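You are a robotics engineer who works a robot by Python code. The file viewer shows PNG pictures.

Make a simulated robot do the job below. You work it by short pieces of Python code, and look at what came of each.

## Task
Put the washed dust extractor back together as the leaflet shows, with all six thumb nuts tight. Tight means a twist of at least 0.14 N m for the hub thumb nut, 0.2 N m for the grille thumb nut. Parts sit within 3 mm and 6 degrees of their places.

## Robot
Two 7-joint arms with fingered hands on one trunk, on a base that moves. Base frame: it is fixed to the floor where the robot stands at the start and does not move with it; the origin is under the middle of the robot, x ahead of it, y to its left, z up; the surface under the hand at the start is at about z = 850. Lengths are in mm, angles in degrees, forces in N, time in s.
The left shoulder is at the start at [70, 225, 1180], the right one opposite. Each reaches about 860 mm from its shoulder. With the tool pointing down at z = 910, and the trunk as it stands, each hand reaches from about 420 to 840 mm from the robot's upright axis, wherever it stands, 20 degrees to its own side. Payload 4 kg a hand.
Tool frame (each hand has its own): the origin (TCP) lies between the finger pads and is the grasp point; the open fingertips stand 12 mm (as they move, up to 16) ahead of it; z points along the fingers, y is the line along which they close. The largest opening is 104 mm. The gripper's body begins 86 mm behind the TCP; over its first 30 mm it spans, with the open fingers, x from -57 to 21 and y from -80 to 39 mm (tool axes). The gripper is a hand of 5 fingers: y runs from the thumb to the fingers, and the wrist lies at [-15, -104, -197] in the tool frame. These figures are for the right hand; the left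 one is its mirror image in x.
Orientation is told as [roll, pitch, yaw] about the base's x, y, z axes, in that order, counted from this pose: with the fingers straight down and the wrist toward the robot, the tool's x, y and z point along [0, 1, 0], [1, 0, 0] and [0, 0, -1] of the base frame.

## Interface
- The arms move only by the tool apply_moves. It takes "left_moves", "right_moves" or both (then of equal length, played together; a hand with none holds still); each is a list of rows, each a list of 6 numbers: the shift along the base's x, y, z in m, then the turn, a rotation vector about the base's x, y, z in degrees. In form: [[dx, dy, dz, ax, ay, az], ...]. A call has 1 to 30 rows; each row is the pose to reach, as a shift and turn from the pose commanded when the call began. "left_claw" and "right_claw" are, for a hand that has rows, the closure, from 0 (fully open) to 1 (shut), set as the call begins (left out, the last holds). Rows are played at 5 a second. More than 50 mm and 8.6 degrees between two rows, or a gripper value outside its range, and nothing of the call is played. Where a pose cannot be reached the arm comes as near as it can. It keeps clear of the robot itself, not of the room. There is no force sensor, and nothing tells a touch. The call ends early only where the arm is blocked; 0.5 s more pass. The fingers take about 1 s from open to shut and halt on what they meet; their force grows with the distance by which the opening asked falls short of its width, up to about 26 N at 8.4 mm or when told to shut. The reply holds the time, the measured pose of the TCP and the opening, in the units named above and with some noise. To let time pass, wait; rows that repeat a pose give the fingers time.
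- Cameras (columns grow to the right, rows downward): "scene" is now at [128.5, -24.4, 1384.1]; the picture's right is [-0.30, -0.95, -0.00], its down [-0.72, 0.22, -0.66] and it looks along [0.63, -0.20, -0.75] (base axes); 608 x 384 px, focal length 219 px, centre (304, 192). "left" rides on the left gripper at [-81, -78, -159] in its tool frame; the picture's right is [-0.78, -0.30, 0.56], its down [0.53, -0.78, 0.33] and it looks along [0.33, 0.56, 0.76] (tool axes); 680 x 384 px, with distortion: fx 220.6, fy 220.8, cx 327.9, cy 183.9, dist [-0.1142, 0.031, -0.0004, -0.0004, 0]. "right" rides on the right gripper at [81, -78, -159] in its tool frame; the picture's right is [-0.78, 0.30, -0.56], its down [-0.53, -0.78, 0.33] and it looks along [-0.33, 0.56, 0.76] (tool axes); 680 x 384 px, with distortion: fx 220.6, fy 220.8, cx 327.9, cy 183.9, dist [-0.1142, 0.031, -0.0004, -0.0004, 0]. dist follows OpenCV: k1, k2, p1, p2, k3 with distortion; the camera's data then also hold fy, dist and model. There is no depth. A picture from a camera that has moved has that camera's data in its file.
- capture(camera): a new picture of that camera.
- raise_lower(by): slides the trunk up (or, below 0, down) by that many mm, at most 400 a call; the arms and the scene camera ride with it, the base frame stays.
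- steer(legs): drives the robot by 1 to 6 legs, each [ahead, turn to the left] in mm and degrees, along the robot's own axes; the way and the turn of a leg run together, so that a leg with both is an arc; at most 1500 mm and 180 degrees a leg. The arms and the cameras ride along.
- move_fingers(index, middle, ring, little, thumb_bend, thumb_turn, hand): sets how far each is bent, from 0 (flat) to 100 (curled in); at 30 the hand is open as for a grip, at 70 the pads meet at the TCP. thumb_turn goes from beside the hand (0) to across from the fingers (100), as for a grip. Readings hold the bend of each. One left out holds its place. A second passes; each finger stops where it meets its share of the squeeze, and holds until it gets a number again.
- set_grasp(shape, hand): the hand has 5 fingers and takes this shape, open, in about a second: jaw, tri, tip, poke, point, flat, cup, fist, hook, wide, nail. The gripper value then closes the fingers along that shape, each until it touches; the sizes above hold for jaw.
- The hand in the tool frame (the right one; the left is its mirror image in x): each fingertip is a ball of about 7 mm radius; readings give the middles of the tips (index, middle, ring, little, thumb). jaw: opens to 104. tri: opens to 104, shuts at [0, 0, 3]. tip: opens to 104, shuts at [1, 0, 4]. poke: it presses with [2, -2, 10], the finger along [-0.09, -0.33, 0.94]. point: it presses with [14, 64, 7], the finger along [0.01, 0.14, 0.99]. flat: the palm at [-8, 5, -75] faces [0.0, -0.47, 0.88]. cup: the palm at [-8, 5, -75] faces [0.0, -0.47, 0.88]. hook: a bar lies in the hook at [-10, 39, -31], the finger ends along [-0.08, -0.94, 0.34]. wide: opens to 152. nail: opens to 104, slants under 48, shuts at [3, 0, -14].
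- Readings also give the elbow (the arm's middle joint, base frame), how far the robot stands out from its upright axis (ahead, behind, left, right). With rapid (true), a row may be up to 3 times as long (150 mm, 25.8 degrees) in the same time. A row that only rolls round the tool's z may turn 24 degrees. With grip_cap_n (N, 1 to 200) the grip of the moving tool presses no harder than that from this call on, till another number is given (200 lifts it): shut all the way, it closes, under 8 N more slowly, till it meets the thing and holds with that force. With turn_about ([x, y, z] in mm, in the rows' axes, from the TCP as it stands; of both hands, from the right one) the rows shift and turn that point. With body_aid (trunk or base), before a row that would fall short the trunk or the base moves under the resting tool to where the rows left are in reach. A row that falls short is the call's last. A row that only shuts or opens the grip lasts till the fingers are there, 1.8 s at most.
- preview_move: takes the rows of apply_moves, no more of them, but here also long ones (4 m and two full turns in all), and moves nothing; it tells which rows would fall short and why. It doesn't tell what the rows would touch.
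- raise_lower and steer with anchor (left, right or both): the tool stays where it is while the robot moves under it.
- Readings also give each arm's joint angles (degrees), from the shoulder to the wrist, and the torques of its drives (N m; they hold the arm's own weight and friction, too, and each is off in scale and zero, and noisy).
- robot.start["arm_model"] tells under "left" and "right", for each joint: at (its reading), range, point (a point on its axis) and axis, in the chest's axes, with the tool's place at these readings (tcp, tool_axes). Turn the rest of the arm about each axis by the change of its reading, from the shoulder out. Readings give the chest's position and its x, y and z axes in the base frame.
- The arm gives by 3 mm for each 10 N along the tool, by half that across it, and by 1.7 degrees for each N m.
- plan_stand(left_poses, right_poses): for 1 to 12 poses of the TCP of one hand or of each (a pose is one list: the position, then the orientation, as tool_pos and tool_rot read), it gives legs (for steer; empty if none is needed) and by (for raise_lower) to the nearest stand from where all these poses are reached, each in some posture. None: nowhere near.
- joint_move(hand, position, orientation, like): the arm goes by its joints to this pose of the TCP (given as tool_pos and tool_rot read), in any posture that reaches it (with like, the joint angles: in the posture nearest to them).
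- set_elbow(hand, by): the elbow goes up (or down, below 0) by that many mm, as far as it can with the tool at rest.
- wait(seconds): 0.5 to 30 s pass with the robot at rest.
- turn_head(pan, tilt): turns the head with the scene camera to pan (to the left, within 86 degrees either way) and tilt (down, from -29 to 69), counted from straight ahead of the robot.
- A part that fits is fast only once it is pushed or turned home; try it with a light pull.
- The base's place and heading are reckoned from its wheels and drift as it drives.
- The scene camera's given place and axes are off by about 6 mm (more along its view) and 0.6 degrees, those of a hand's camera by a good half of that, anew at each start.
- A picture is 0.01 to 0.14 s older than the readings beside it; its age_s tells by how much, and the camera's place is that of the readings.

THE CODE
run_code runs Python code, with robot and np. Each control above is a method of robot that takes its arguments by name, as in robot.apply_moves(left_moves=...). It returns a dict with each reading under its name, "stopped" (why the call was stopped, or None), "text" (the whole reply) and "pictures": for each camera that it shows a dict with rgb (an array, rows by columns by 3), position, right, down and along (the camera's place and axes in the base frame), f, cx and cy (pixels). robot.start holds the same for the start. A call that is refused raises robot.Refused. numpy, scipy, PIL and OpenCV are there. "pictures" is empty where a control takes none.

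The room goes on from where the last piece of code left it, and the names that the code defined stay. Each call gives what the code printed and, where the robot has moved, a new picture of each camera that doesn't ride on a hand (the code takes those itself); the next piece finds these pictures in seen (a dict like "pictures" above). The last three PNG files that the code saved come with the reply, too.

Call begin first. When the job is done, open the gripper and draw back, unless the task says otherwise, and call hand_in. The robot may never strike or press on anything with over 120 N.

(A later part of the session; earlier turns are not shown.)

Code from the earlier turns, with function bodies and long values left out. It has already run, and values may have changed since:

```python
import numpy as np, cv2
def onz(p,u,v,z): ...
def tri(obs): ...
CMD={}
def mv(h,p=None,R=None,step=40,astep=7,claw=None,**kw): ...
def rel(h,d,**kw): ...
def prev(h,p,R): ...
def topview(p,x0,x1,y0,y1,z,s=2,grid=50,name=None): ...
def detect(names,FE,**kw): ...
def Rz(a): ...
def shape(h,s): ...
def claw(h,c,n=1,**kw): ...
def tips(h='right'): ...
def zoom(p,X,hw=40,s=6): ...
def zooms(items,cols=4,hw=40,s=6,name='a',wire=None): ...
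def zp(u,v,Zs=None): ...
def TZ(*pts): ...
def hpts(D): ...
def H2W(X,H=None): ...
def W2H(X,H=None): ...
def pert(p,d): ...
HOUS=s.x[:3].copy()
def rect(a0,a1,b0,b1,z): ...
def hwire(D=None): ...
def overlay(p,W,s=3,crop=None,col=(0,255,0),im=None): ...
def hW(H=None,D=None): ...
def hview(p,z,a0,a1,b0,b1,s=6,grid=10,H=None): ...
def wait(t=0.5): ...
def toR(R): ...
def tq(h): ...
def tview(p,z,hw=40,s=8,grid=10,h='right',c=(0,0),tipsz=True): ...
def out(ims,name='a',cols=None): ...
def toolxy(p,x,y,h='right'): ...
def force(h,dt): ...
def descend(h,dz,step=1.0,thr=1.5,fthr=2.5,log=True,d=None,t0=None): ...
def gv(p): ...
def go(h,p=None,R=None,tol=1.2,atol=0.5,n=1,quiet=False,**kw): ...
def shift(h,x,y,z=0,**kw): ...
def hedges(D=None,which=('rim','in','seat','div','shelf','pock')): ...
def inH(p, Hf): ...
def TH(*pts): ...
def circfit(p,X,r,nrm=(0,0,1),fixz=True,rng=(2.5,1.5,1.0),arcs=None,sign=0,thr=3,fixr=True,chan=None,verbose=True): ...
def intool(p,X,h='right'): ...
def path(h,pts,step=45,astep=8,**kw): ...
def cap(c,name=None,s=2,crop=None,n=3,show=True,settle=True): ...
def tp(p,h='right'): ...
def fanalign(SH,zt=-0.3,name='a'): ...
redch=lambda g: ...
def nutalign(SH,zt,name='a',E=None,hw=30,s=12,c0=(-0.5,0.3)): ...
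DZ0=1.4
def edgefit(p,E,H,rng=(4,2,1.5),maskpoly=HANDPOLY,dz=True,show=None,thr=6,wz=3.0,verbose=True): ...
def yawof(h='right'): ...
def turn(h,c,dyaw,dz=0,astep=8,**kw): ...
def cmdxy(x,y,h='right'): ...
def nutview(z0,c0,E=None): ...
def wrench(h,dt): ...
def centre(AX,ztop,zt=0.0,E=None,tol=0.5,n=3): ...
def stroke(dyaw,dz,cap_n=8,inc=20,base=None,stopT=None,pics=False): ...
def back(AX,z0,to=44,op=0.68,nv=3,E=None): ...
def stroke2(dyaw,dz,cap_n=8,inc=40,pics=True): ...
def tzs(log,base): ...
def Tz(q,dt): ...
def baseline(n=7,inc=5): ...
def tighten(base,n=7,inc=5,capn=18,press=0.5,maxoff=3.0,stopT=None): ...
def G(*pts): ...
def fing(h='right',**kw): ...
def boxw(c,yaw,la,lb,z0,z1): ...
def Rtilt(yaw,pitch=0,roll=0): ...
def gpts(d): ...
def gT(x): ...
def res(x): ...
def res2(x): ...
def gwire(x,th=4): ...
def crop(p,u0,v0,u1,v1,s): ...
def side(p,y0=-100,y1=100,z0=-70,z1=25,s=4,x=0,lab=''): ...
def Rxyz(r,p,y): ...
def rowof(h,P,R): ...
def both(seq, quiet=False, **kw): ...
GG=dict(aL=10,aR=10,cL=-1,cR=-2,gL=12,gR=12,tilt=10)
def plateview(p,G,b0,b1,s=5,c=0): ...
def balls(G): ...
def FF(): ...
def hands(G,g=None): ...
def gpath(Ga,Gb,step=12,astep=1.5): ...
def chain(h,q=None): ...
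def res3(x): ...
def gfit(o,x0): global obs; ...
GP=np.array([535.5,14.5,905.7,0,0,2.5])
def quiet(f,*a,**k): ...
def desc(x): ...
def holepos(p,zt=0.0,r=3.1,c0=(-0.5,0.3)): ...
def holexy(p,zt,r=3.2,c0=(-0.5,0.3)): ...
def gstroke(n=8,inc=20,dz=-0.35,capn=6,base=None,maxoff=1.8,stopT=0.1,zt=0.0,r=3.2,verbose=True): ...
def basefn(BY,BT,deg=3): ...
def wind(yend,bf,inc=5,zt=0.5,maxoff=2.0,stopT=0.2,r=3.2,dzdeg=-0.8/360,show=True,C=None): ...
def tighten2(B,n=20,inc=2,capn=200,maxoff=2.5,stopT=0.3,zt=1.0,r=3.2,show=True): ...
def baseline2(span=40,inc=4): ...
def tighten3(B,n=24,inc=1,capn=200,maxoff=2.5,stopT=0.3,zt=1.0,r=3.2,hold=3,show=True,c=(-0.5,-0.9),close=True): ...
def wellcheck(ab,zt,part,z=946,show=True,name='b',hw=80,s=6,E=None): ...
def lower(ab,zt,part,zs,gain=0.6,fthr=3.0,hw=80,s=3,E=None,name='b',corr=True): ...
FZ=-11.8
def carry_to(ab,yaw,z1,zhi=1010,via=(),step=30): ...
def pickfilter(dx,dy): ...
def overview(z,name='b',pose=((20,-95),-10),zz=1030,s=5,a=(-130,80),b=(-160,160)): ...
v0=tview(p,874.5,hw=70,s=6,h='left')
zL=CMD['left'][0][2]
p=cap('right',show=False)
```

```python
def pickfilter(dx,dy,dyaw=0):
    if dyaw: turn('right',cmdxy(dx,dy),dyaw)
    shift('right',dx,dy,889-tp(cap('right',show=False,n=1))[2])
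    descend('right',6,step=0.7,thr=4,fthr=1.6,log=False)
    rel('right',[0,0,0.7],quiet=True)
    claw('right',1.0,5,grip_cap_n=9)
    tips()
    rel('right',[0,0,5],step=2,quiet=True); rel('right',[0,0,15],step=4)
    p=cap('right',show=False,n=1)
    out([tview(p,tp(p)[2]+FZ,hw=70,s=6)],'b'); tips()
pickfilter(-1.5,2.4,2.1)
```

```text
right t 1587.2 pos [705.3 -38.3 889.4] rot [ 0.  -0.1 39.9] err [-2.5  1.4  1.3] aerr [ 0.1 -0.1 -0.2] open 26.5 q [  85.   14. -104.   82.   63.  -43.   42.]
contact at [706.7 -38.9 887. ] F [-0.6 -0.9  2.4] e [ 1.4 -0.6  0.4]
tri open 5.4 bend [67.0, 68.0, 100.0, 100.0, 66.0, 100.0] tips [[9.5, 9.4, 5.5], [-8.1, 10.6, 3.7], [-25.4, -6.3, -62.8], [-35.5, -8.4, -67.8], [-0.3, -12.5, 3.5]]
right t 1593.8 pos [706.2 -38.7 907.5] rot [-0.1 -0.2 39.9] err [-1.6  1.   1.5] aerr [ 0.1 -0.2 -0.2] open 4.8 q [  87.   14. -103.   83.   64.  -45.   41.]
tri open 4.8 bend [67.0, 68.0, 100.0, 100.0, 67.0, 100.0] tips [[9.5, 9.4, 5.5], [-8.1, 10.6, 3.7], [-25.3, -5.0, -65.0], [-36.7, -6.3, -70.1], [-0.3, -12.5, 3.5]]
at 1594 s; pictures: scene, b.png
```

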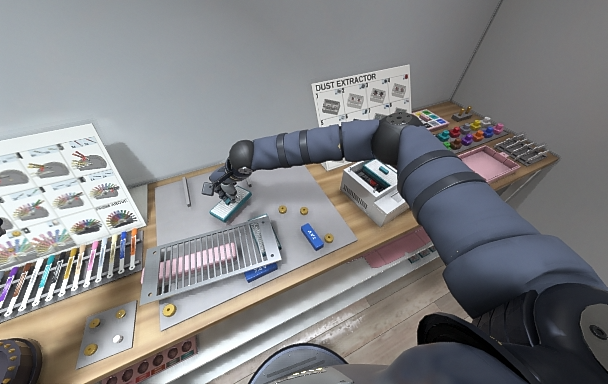

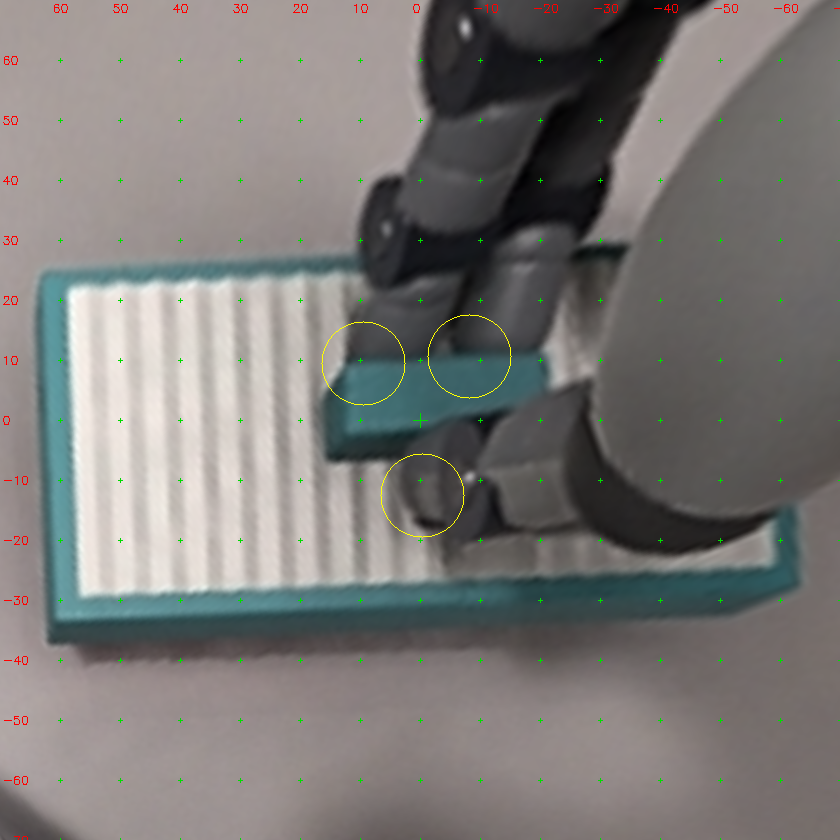

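```python
carry_to((0,-35.3),-75.0,979,zhi=1010,via=[((700,-300,1015),-20)])
d,p=wellcheck((0,-35.3),FZ,(0.2,-1.4),show=False)
shift('right',0.8*d[0],0.8*d[1],-2)
d,p=wellcheck((0,-35.3),FZ,(0.2,-1.4),show=True); tips()
```

```text
right t 1600.3 pos [ 674.6 -593.8  980.4] rot [ -0.2   0.2 -75.2] err [-0.5 -0.6  1.4] aerr [ 0.1  0.2 -0.2] open 6.2 q [ 100.   63. -108.   90.   59.  -89.  104.]
fit [ 664.1 -560.6   17.6    1.2] target in tool [ -0.4   0.3 -34. ] d [-0.6  1.7] tcp z 980.0 yaw rel -92.76
right t 1601.2 pos [ 675.1 -594.3  979.4] rot [ -0.2   0.2 -75.2] err [0.1 0.3 2.4] aerr [ 0.1  0.2 -0.2] open 6.2 q [ 100.   63. -108.   90.   58.  -89.  104.]
fit [ 663.8 -560.4   17.6    1.7] target in tool [ -0.   -0.4 -32.7] d [-0.2  1. ] tcp z 978.7 yaw rel -92.79
tri open 6.2 bend [67.0, 68.0, 100.0, 100.0, 67.0, 100.0] tips [[10.0, 9.6, 5.0], [-9.1, 10.2, 3.8], [-24.7, -4.1, -64.5], [-36.3, -6.2, -70.2], [0.4, -12.1, 2.5]]
at 1602 s; pictures: scene, b.png
```

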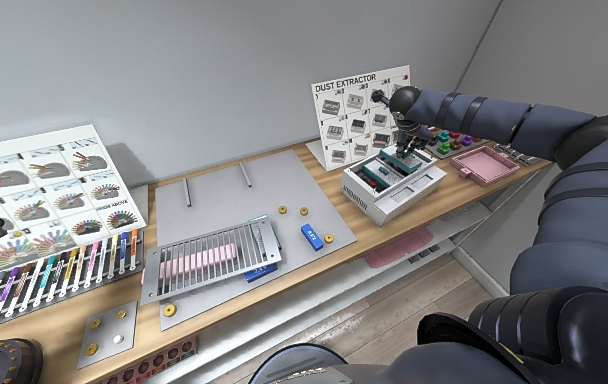

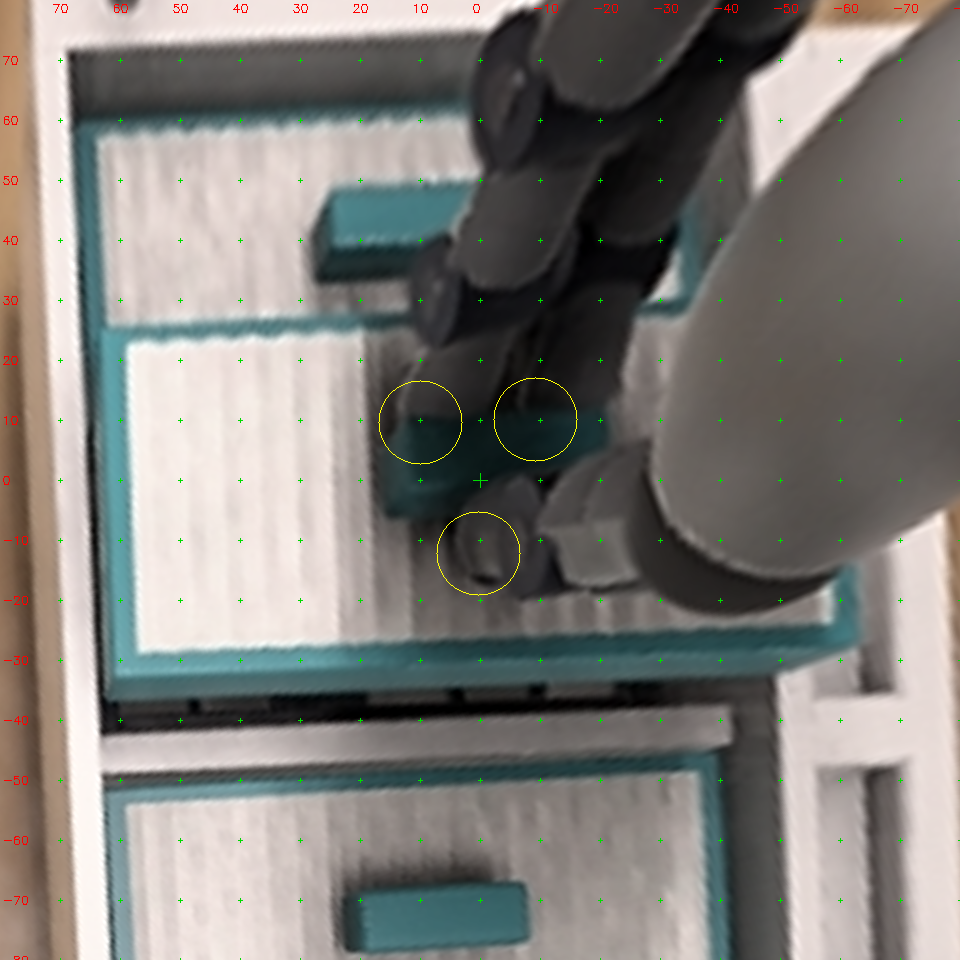

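```python
turn('right',cmdxy(0,-1),0.35)
p=lower((0,-35.4),FZ,(-0.1,-0.85),[0,-3,-3,-4,-5,-4,-4,-4,-2.5],fthr=2.0,hw=70,s=3)
z=tp(p)[2]-p['Hf'][3]+1.4
print('z',z)
```

```text
F [ 0.1 -0.1 -0.2] cmd 977.0 op 6.5 fit [ 664.4 -559.8   17.6    1.6] target in tool [ -0.1  -0.7 -32. ] d [0.  0.2] tcp z 978.0 yaw rel -92.29
F [-0.  -0.3 -0.1] cmd 974.0 op 6.5 fit [ 663.4 -558.3   17.6    1.3] target in tool [ -1.2  -2.6 -29. ] d [-1.1 -1.8] tcp z 975.0 yaw rel -92.24
F [-0.3  0.1  0.1] cmd 971.0 op 6.5 fit [ 663.4 -560.1   17.5    1.3] target in tool [  0.3  -0.5 -25.7] d [0.4 0.4] tcp z 971.7 yaw rel -92.27
F [-0.5  0.2  0.2] cmd 967.0 op 7.2 fit [ 663.3 -560.5   17.5    1.7] target in tool [ -0.1  -0.2 -22.1] d [-0.   0.6] tcp z 968.1 yaw rel -92.29
F [-0.4  0.2  0.3] cmd 962.0 op 7.2 fit [ 663.2 -560.5   17.6    1.6] target in tool [ -0.4  -0.3 -17. ] d [-0.3  0.5] tcp z 963.0 yaw rel -92.28
F [ 0.4  0.1 -0.4] cmd 958.0 op 7.2 fit [ 663.7 -559.9   17.6    1.3] target in tool [  0.2  -1.2 -13.1] d [ 0.3 -0.3] tcp z 959.1 yaw rel -92.29
F [-0.4  0.4  0.1] cmd 954.0 op 7.2 fit [ 663.7 -560.2   17.6    1.5] target in tool [ 0.2 -0.8 -9.1] d [0.3 0.1] tcp z 955.1 yaw rel -92.3
F [ 0.6 -0.1 -0.8] cmd 950.0 op 4.5 fit [ 663.  -560.2   17.6    1.2] target in tool [-0.1 -1.1 -4.9] d [-0.  -0.2] tcp z 950.9 yaw rel -92.27
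F [-0.3  0.3  0.1] cmd 947.5 op 4.4 fit [ 663.2 -559.5   17.6    1. ] target in tool [-0.3 -1.2 -2.4] d [-0.2 -0.3] tcp z 948.4 yaw rel -92.27
z 948.771038285465
at 1612 s; pictures: scene, b.png
```

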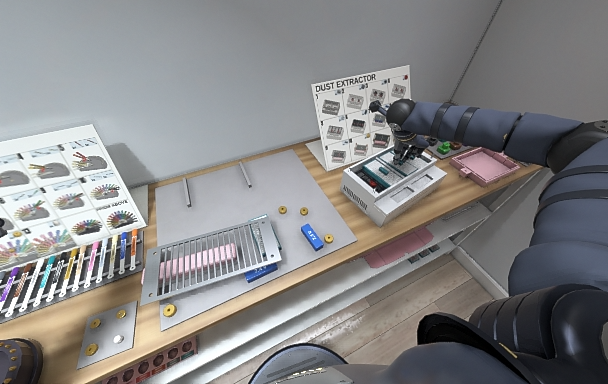

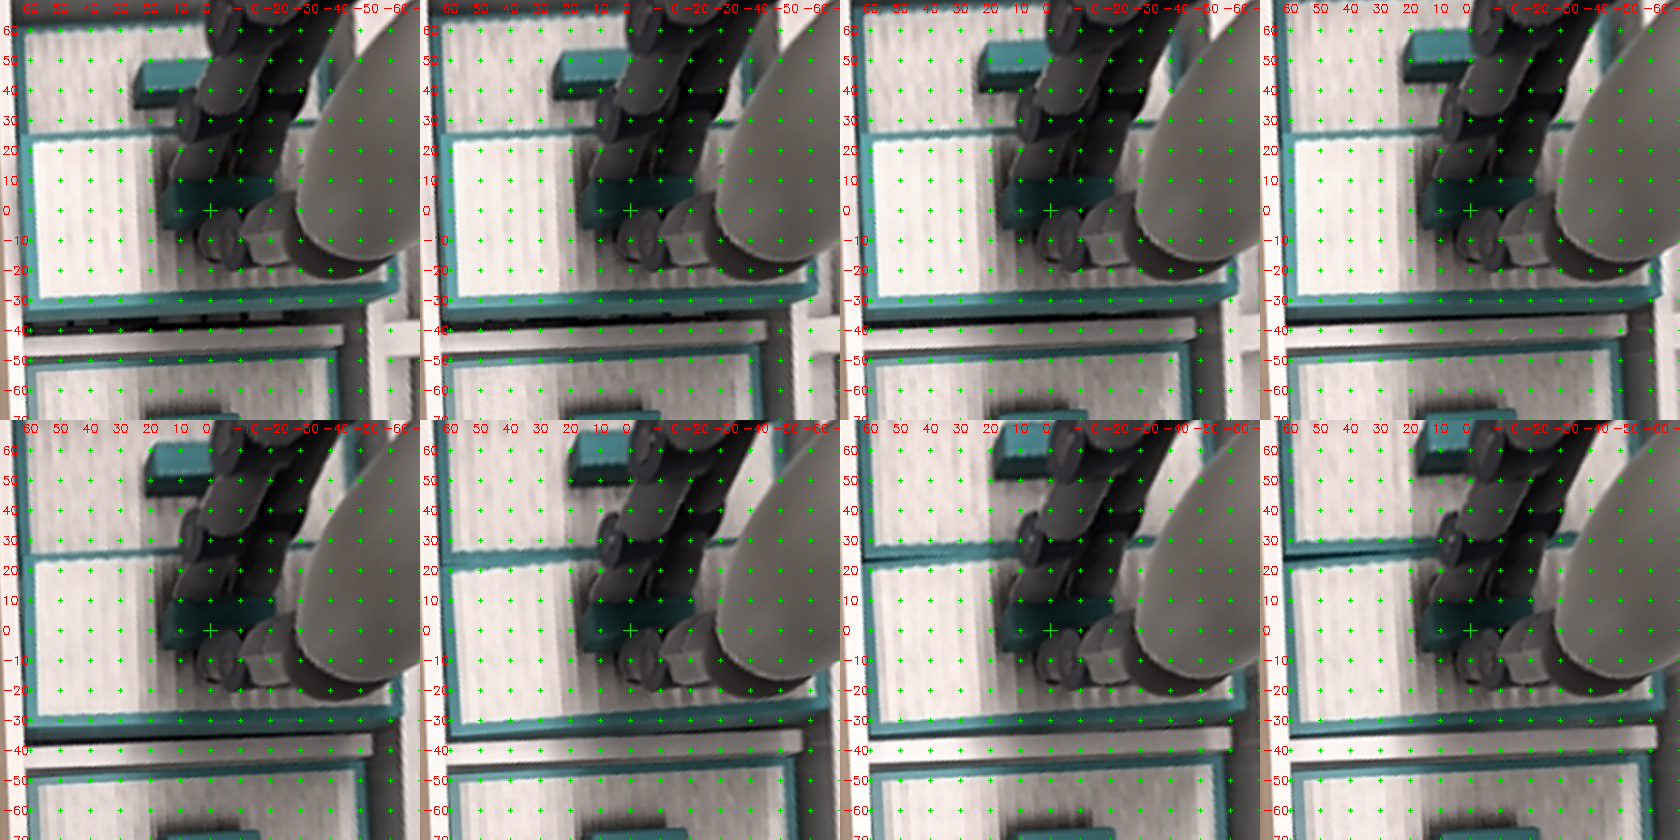

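```python
turn('right',cmdxy(0,-1),-1.2,-1.5)
claw('right',0.8,2)
rel('right',[0,0,20],step=6); rel('right',[0,0,40])
p=overview(933.3,pose=((40,-130),0),a=(-75,75),b=(-140,80),s=6)
```

```text
right t 1615.8 pos [ 674.3 -594.6  968. ] rot [ -0.2   0.1 -75.7] err [-0.3 -0.1  2. ] aerr [0.  0.2 0.2] open 21.8 q [ 101.   62. -112.   89.   59.  -88.  105.]
right t 1616.6 pos [ 673.9 -594.6 1006.6] rot [ -0.3   0.1 -75.7] err [-0.7 -0.1  0.6] aerr [0.  0.3 0.2] open 21.8 q [ 104.   63. -109.   90.   61.  -92.  102.]
right t 1619.2 pos [ 742.4 -670.9 1029.7] rot [ 0.1  0.  -0.1] err [ 0.6  0.5 -0.3] aerr [ 0.1 -0.  -0.1] open 21.8 q [ 97.  66. -97.  58.  99. -55. -10.]
fit [664.63, -559.16, 17.45, 1.38] n 395 inl 363 med 0.13
at 1620 s; pictures: scene, b.png
```

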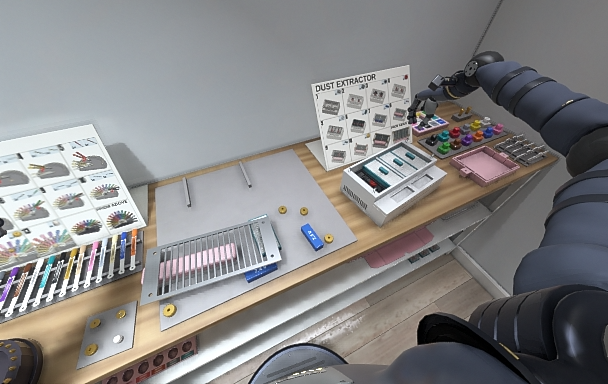

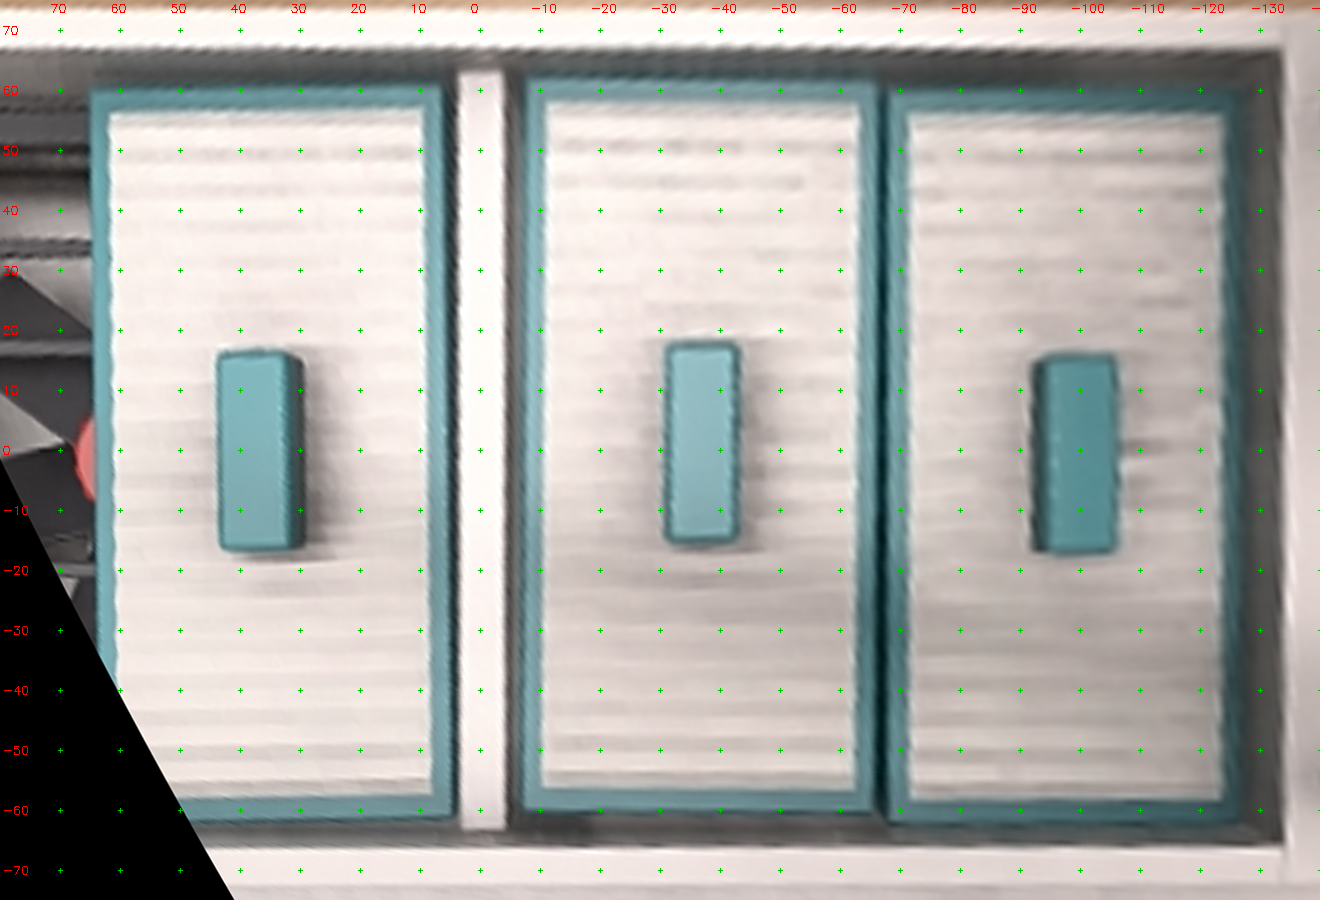

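```python
import inspect
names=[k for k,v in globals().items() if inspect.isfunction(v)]
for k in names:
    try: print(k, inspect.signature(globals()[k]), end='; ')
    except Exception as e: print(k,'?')
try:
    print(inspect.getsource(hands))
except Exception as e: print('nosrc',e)
print(GG,GP,HOUS,DZ0)
r=robot.capture(camera='scene')
from PIL import Image
Image.fromarray(r['pictures']['scene']['rgb']).resize((1824,1152),Image.LANCZOS).save('s.png')
print(r['text'])
```

```text
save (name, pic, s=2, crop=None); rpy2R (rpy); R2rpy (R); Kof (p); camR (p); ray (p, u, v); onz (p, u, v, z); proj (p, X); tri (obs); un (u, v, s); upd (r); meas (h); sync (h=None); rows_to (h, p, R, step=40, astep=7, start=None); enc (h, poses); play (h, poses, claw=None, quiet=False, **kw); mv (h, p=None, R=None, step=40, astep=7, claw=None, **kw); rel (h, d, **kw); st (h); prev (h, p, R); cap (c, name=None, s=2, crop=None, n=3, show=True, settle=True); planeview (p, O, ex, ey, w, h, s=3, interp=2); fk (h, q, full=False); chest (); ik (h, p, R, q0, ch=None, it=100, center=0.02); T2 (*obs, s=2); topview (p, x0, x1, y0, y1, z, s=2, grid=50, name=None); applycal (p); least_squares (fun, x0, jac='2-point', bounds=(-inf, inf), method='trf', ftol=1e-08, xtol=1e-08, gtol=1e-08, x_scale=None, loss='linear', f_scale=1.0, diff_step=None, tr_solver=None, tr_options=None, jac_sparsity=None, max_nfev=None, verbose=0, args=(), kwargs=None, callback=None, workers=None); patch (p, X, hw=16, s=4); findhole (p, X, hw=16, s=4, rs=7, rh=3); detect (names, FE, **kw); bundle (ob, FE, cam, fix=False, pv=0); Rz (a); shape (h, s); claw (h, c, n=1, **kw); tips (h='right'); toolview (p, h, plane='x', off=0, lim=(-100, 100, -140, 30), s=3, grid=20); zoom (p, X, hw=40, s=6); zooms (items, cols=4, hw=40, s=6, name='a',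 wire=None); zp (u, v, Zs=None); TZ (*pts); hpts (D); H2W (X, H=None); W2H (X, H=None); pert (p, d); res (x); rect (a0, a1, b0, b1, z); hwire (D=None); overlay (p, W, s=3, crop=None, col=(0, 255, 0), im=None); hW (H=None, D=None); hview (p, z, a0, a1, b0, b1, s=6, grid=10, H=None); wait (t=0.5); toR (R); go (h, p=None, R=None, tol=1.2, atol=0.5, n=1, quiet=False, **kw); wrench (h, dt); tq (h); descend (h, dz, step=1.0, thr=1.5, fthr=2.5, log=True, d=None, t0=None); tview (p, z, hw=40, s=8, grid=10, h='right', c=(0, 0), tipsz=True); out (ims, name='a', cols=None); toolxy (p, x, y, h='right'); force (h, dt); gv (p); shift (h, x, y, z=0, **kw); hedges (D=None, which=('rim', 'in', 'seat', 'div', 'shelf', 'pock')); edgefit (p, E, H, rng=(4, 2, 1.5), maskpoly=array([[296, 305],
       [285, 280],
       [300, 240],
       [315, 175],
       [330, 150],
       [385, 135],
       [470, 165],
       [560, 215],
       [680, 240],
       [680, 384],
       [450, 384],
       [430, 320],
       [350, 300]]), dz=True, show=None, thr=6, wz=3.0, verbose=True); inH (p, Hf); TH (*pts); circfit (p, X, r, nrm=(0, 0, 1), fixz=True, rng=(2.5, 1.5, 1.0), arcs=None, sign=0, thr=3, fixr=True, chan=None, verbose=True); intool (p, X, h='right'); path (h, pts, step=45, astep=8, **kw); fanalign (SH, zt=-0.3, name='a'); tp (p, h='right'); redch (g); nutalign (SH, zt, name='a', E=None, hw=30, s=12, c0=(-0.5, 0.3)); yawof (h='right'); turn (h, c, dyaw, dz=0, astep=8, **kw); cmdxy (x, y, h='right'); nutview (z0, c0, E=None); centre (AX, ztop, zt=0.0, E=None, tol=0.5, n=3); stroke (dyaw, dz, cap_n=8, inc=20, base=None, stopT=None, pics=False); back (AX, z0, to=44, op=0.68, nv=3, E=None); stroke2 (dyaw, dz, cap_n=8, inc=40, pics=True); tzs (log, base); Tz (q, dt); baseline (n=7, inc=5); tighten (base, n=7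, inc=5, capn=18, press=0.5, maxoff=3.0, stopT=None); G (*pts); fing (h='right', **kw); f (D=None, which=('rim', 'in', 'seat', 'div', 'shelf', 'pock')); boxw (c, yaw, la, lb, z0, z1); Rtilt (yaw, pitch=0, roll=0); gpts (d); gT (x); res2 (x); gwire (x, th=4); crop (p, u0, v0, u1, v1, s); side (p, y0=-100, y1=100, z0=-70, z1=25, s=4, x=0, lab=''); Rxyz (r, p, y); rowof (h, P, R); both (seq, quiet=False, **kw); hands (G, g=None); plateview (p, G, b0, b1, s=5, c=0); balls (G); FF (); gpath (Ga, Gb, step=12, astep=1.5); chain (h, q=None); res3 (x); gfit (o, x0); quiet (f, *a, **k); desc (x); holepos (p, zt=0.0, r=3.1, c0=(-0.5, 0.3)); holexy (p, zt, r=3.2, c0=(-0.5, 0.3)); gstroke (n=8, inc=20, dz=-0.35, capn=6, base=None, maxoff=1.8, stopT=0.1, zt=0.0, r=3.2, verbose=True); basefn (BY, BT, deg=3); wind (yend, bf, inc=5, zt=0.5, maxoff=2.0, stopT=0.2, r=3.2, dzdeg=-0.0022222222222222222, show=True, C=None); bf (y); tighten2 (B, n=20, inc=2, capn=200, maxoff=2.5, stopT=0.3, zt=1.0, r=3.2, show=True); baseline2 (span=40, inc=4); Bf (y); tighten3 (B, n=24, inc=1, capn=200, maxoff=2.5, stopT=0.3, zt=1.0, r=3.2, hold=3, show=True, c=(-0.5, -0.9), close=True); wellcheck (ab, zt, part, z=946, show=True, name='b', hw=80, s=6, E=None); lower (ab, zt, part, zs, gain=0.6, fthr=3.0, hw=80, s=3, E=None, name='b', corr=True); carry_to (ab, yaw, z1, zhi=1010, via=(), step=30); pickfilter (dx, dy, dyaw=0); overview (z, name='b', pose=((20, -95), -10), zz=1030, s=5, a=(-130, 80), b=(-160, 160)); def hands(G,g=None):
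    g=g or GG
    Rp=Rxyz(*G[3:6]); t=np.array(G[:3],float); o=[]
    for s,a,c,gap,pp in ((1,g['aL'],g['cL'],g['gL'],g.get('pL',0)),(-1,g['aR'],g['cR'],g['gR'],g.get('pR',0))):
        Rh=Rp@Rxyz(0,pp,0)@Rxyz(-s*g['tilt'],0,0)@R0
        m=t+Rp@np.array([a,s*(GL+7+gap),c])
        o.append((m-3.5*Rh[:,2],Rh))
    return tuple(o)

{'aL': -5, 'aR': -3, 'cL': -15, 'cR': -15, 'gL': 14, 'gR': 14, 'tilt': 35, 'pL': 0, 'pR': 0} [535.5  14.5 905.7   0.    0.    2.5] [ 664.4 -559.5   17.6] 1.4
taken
at 1620 s; pictures: s.png
```

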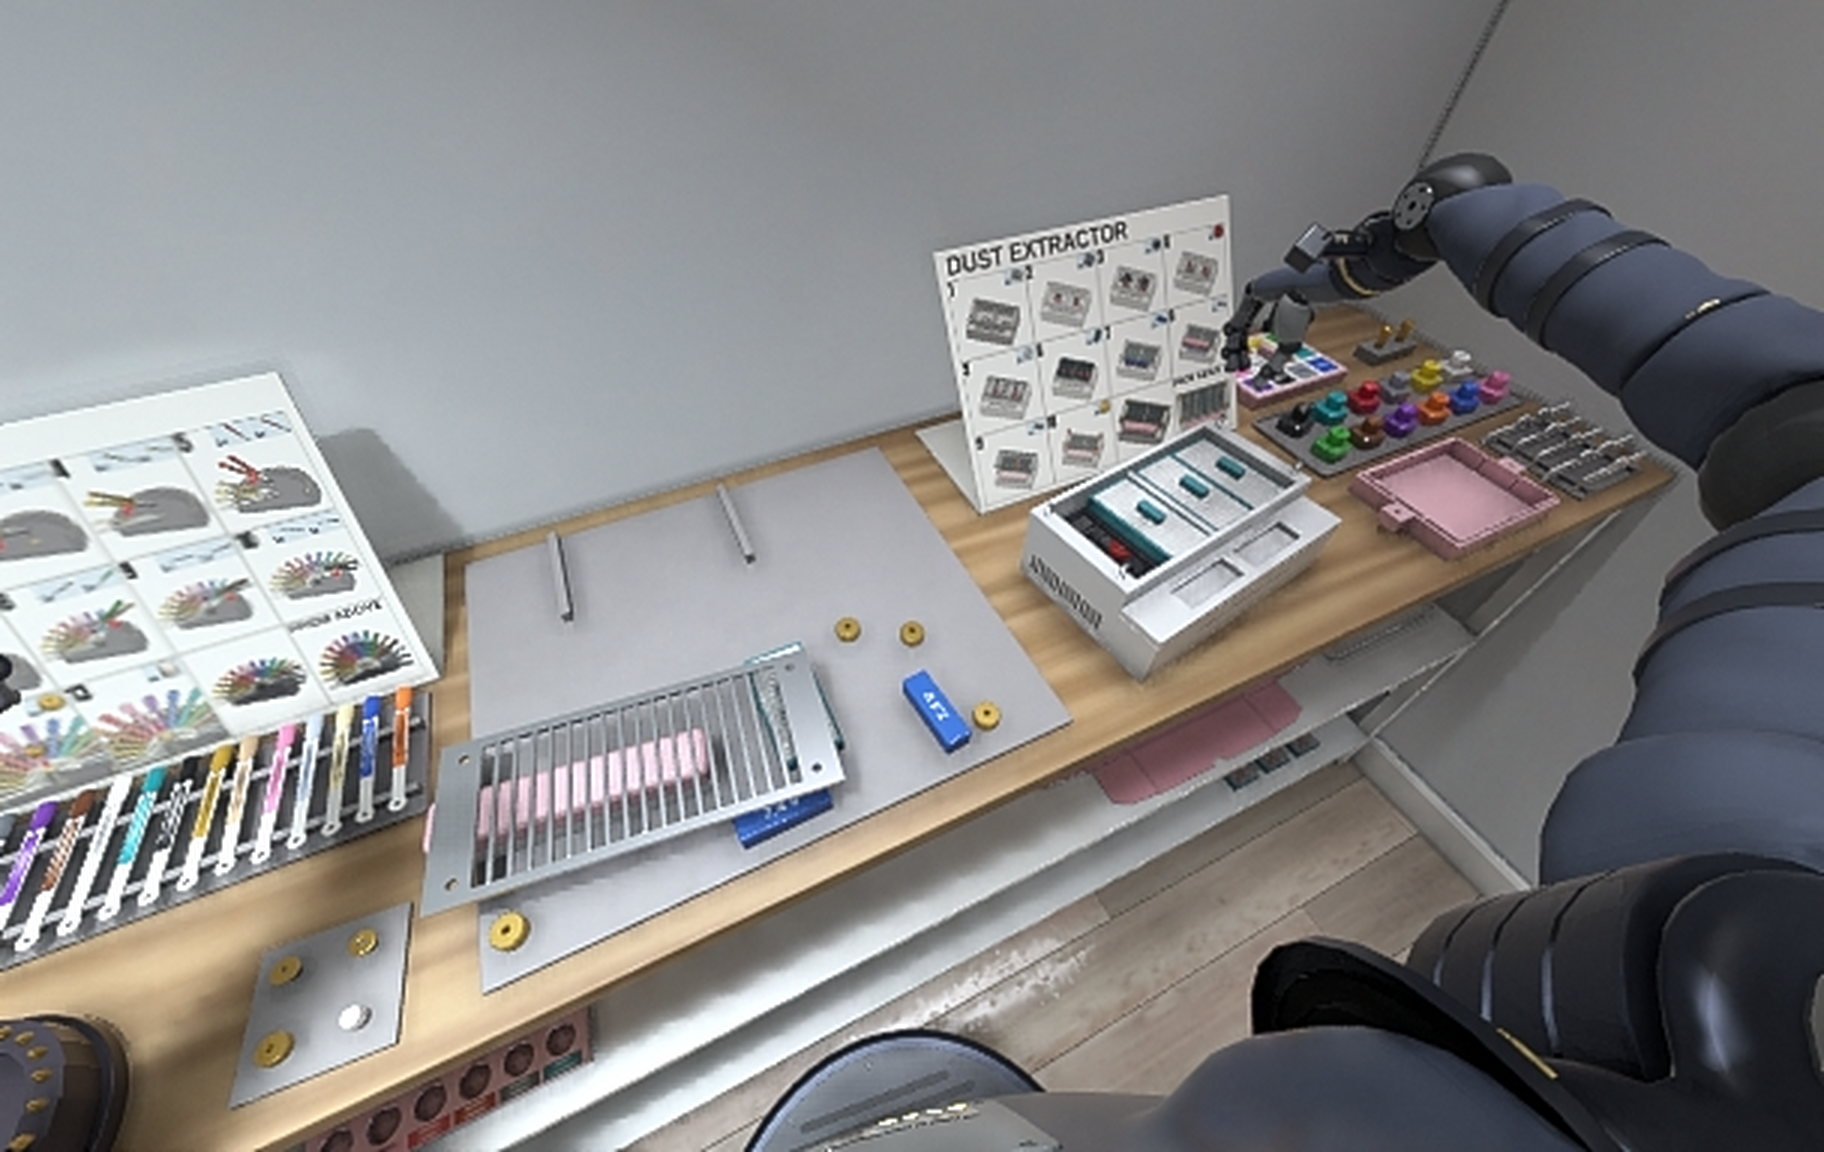

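```python
ps=cap('scene','s',s=3,show=False)
pl=cap('left','l',s=2)
im=topview(ps,400,1000,-350,400,860,s=2,name='t')
for uv in [(438,678),(277,373),(443,556),(440,665)]:
    u,v=uv[0]/3-0.33,uv[1]/3-0.33
    print(uv,[np.round(onz(ps,u,v,z)) for z in (857,1050,1100,1120)])
```

```text
(438, 678) [array([718., 214., 857.]), array([ 552.,   95., 1050.]), array([ 509.,   64., 1100.]), array([ 491.,   52., 1120.])]
(277, 373) [array([1391.,  531.,  857.]), array([ 989.,  301., 1050.]), array([ 885.,  241., 1100.]), array([ 843.,  218., 1120.])]
(443, 556) [array([896., 233., 857.]), array([ 667.,  108., 1050.]), array([ 608.,   75., 1100.]), array([ 584.,   62., 1120.])]
(440, 665) [array([734., 214., 857.]), array([ 562.,   95., 1050.]), array([ 518.,   65., 1100.]), array([ 500.,   52., 1120.])]
at 1621 s; pictures: scene, l.png, t.png
```

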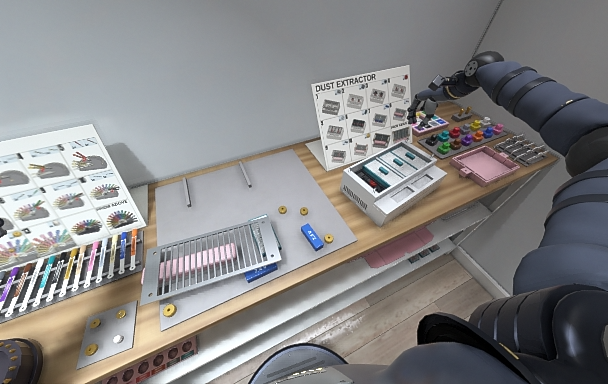

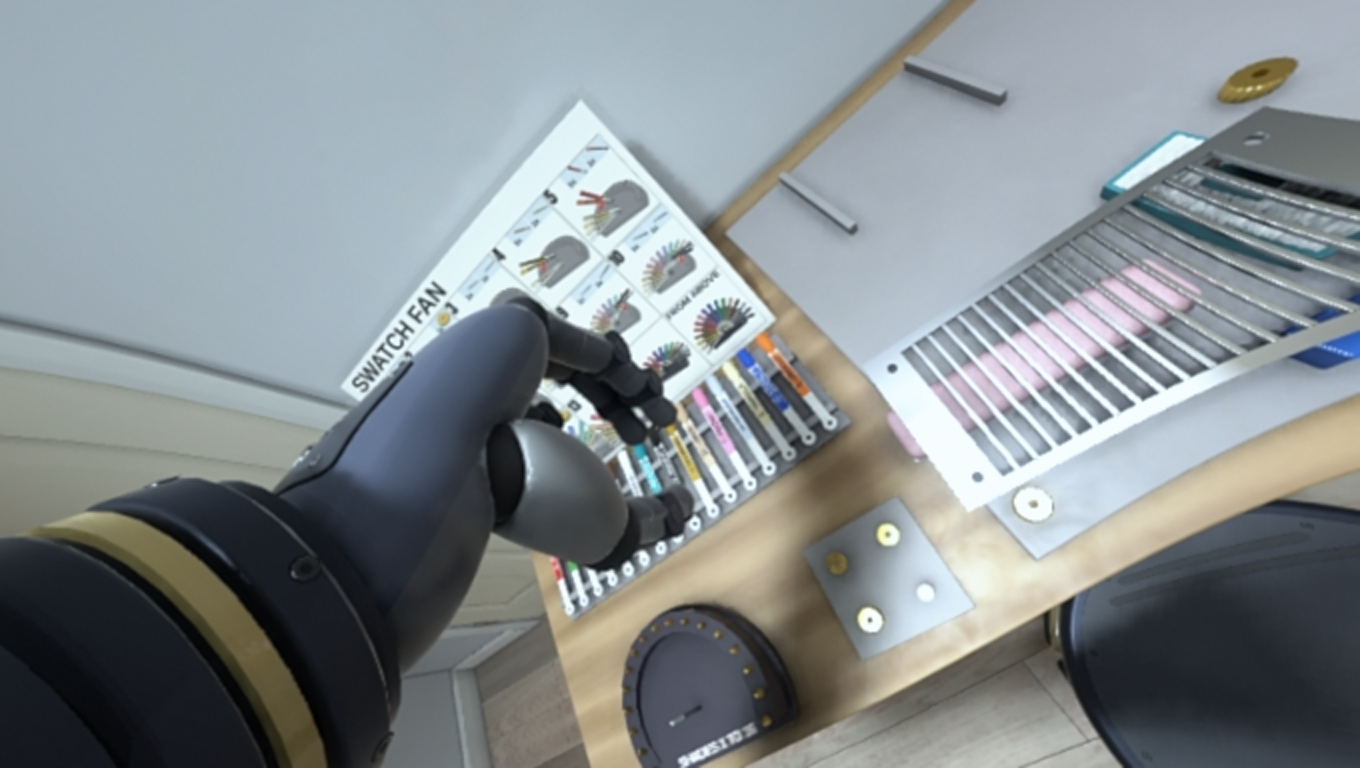

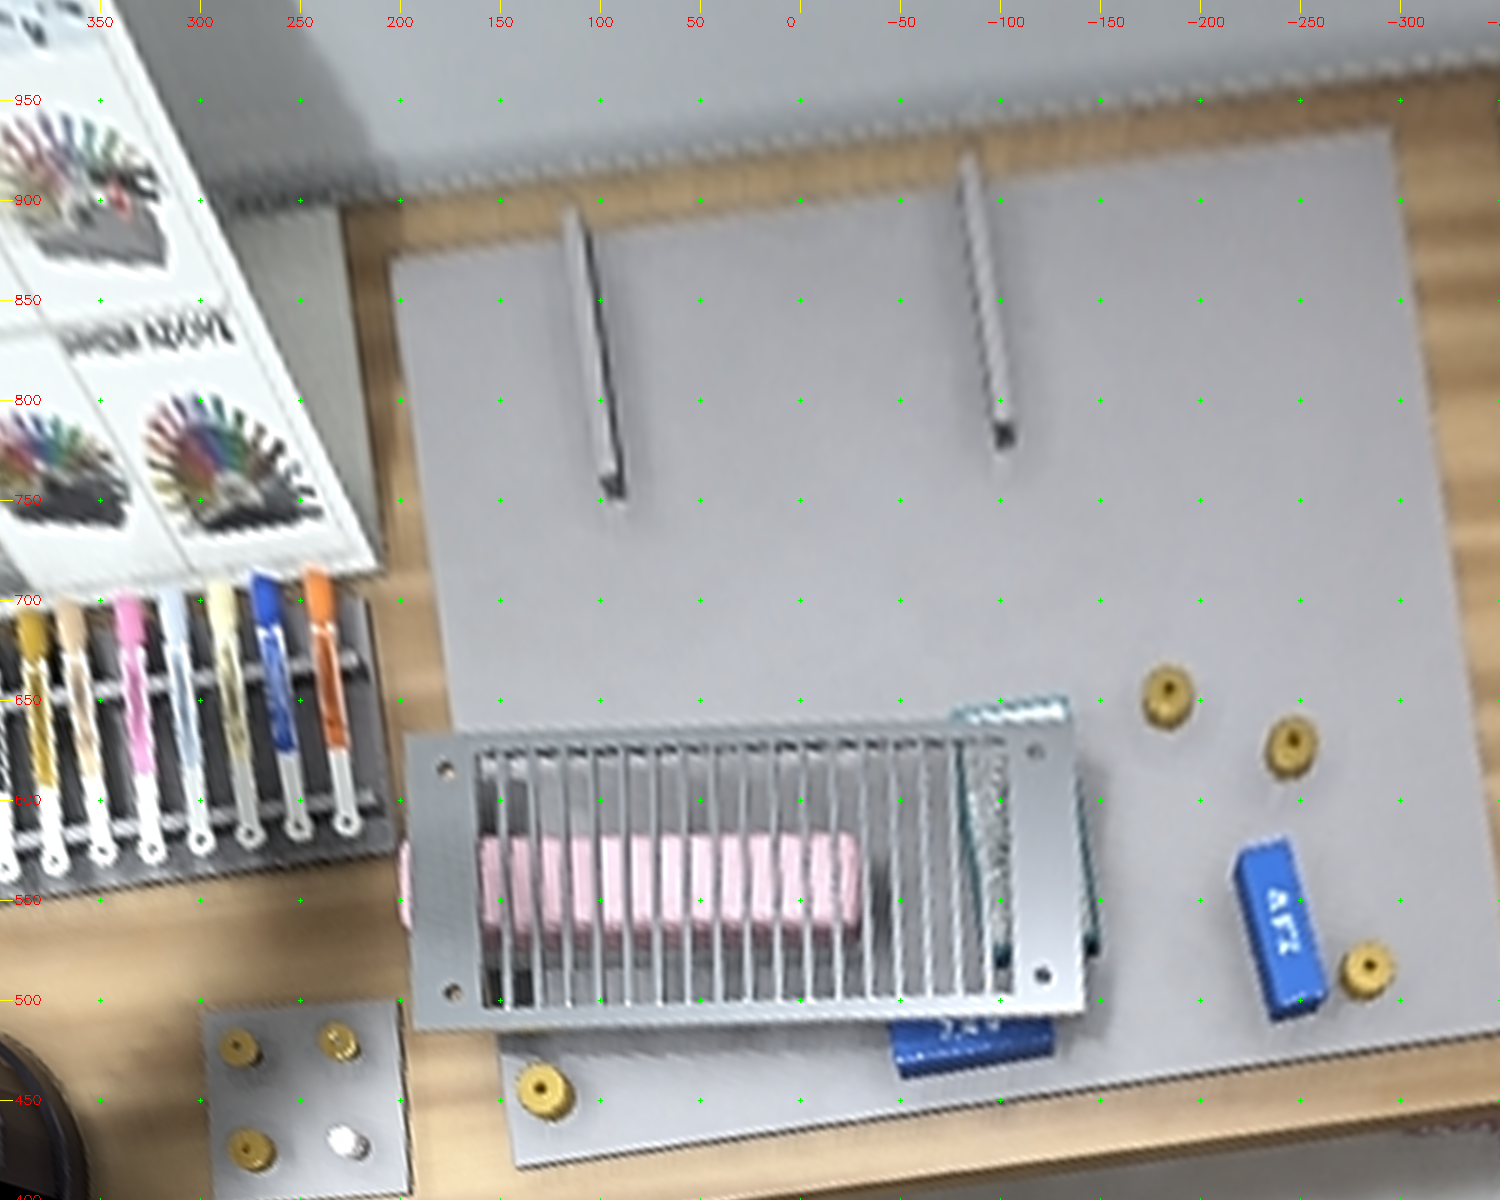

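```python
path('right',[([640,-500,1060],[0,0,0]),([560,-260,1060],[0,0,0])])
for h in ('left','right'):
    shape(h,'tip'); claw(h,0.18,4,grip_cap_n=200); tips(h)
# leaflet top corner by triangulation
X,e=tri([(ps,277/3-.33,373/3-.33),(pl,583/2-.25,101/2-.25)]); print('top',X,e)
X2,e=tri([(ps,438/3-.33,678/3-.33),(pl,775/2-.25,320/2-.25)]); print('bot',X2,e)
LT,LB=X,X2
def handpts(h,P,R):
    s=-1 if h=='left' else 1
    pts=[]
    for x in np.linspace(-58,24,5):
        for y in np.linspace(-68,65,5):
            for z in np.linspace(-129,-30,4): pts.append([x*s,y,z])
    for y in (-65,65):
        for x in (-14,14): pts.append([x*s,y,10])
    for t in np.linspace(0,1,4):
        c=np.array([-15*s,-40,-110])*(1-t)+np.array([-15*s,-104,-197])*t
        for d in np.r_[np.eye(3),-np.eye(3)]: pts.append(c+45*d)
    return P+np.array(pts)@R.T
ub=np.array([-np.sin(np.radians(8.7)),np.cos(np.radians(8.7)),0]);ua=np.array([ub[1],-ub[0],0])
LP=np.array([LB+(LT-LB)*t+ub*w for t in np.linspace(0,1,40) for w in np.linspace(0,200,25)])
from scipy.spatial import cKDTree
KT=cKDTree(LP)
def clear(G):
    g=dict(GG);g.update(gL=12,gR=12,cL=-9,cR=-9)
    L,Rr=hands(G,g)
    a=handpts('left',*L);b=handpts('right',*Rr)
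    wall=lambda X:((np.array([972,-200,0])-X)@ua).min()
    return round(KT.query(a)[0].min()),round(wall(a)),round(wall(b))
for a0,b0,ph in [(0,0,0),(-25,-30,0),(-35,-35,5),(-40,-35,8),(-40,-35,12),(-45,-25,20),(-40,-30,15)]:
    c=np.array([835,6,875.5])+ua*a0+ub*b0
    print(a0,b0,ph,np.round(c),clear([*c,0,0,9+ph]))
```

```text
right t 1623.5 pos [ 559.4 -259.6 1060. ] rot [0. 0. 0.] err [-0.6  0.4  0. ] aerr [0. 0. 0.] open 21.8 q [110.  53. -99. 135.  66. -82.  85.]
tip open 83.8 bend [37.0, 93.0, 95.0, 96.0, 38.0, 98.0] tips [[0.6, 50.0, 3.9], [9.3, -4.9, -46.3], [25.0, -7.1, -54.4], [35.8, -7.9, -62.4], [-0.2, -51.6, 3.7]]
tip open 88.5 bend [36.0, 93.0, 95.0, 96.0, 36.0, 98.0] tips [[-0.1, 49.8, 4.4], [-8.6, -3.9, -47.1], [-25.3, -7.0, -55.4], [-36.9, -8.4, -62.3], [0.3, -50.4, 2.6]]
top [ 887.8  242.7 1102. ] [3.0, 3.0]
bot [728.8 222.5 842.9] [0.8, 0.8]
0 0 0 [835.   6. 876.] (2, 45, 41)
-25 -30 0 [815. -27. 876.] (3, 70, 66)
-35 -35 5 [806. -34. 876.] (3, 94, 50)
-40 -35 8 [801. -35. 876.] (4, 108, 40)
-40 -35 12 [801. -35. 876.] (7, 120, 20)
-45 -25 20 [794. -26. 876.] (12, 148, -12)
-40 -30 15 [800. -30. 876.] (6, 129, 6)
at 1629 s; pictures: scene
```

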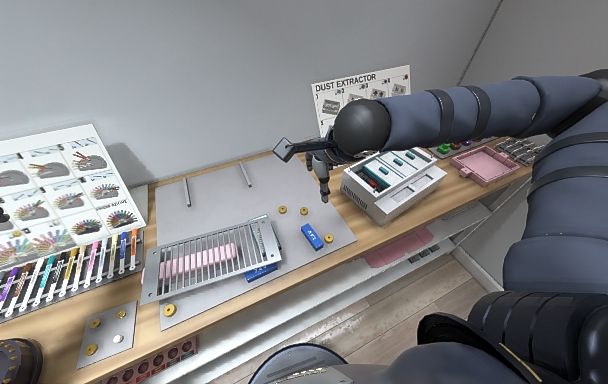

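```python
def handpts(h,P,R):
    s=-1 if h=='left' else 1
    pts=[]
    for x in np.linspace(-58,22,5):
        for y in np.linspace(-68,42,5):
            for z in np.linspace(-129,-50,4): pts.append([x*s,y,z])
    for y in (-65,65):
        for x in (-12,22):
            for z in (-70,-40,-10,10): pts.append([x*s,y,z])
    for t in np.linspace(0,1,4):
        c=np.array([-15*s,-40,-110])*(1-t)+np.array([-15*s,-104,-197])*t
        for d in np.r_[np.eye(3),-np.eye(3)]: pts.append(c+45*d)
    return P+np.array(pts)@R.T
for a0,b0,ph in [(-40,-35,12),(-42,-38,15),(-45,-38,15),(-45,-38,17),(-45,-25,20)]:
    c=np.array([835,6,875.5])+ua*a0+ub*b0
    print(a0,b0,ph,np.round(c),clear([*c,0,0,9+ph]))
# rails by triangulation (top ends)
for nm,a,b in [('Lfront',(568,613),(853,227)),('Lback',(553,534),(783,176)),('Rfront',(750,555),(1003,94)),('Rback',(723,486),(908,60)),('orange tip',(404,688),(762,336)),('orange eye',(398,803),(829,423))]:
    X,e=tri([(ps,a[0]/3-.33,a[1]/3-.33),(pl,b[0]/2-.25,b[1]/2-.25)]); print(nm,X,e, onz(ps,a[0]/3-.33,a[1]/3-.33,872))
c=np.array([835,6,875.5])+ua*-44+ub*-38
GR=np.array([*c,0,0,25.])
L,Rr=hands(GR)
print(L[0],Rr[0])
prev('left',*L);prev('right',*Rr)
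out(topview(ps,700,950,-200,200,872,s=4),'t')
```

```text
-40 -35 12 [801. -35. 876.] (11, 118, 35)
-42 -38 15 [799. -38. 876.] (23, 129, 27)
-45 -38 15 [796. -38. 876.] (26, 132, 30)
-45 -38 17 [796. -38. 876.] (33, 138, 23)
-45 -25 20 [794. -26. 876.] (40, 146, 9)
Lfront [764.2  94.2 857.1] [0.2, 0.2] [750.3  88.3 872. ]
Lback [896.7 114.6 856.6] [0.7, 0.7] [877.3 107.7 872. ]
Rfront [ 786.6 -103.3  864.2] [2.4, 2.4] [ 775.5 -103.3  872. ]
Rback [923.5 -87.9 858.4] [2.8, 2.8] [902.3 -88.7 872. ]
orange tip [711.6 242.6 858.6] [1.9, 1.9] [702.4 233.5 872. ]
orange eye [586.4 227.1 859.2] [2.7, 2.7] [581.1 218.  872. ]
[717.1 121.9 863.4] [ 870.2 -201.7  863.4]
every row is in reach
left fingertips at the last pose, as now bent (base frame): [[762.0, 142.0, 860.0], [698.0, 152.0, 897.0], [688.0, 167.0, 895.0], [681.0, 179.0, 894.0], [670.0, 100.0, 861.0]]
right hand would fall short: row 4 (row 4: the arm is stretched; short by 24.0 mm and 3.0 degrees; no clear posture reaches the last pose from here; it does with the base 100.0 mm ahead and 0.0 to the left; it does with the tool turned by [-12.0, -25.0, -12.0] degrees about the base axes; with body_aid the robot looks for a place from which the rows are in reach)
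right fingertips at the last pose, as now bent (base frame): [[914.0, -178.0, 861.0], [881.0, -234.0, 898.0], [885.0, -252.0, 895.0], [890.0, -264.0, 895.0], [823.0, -222.0, 862.0]]
at 1629 s; pictures: scene, t.png
```

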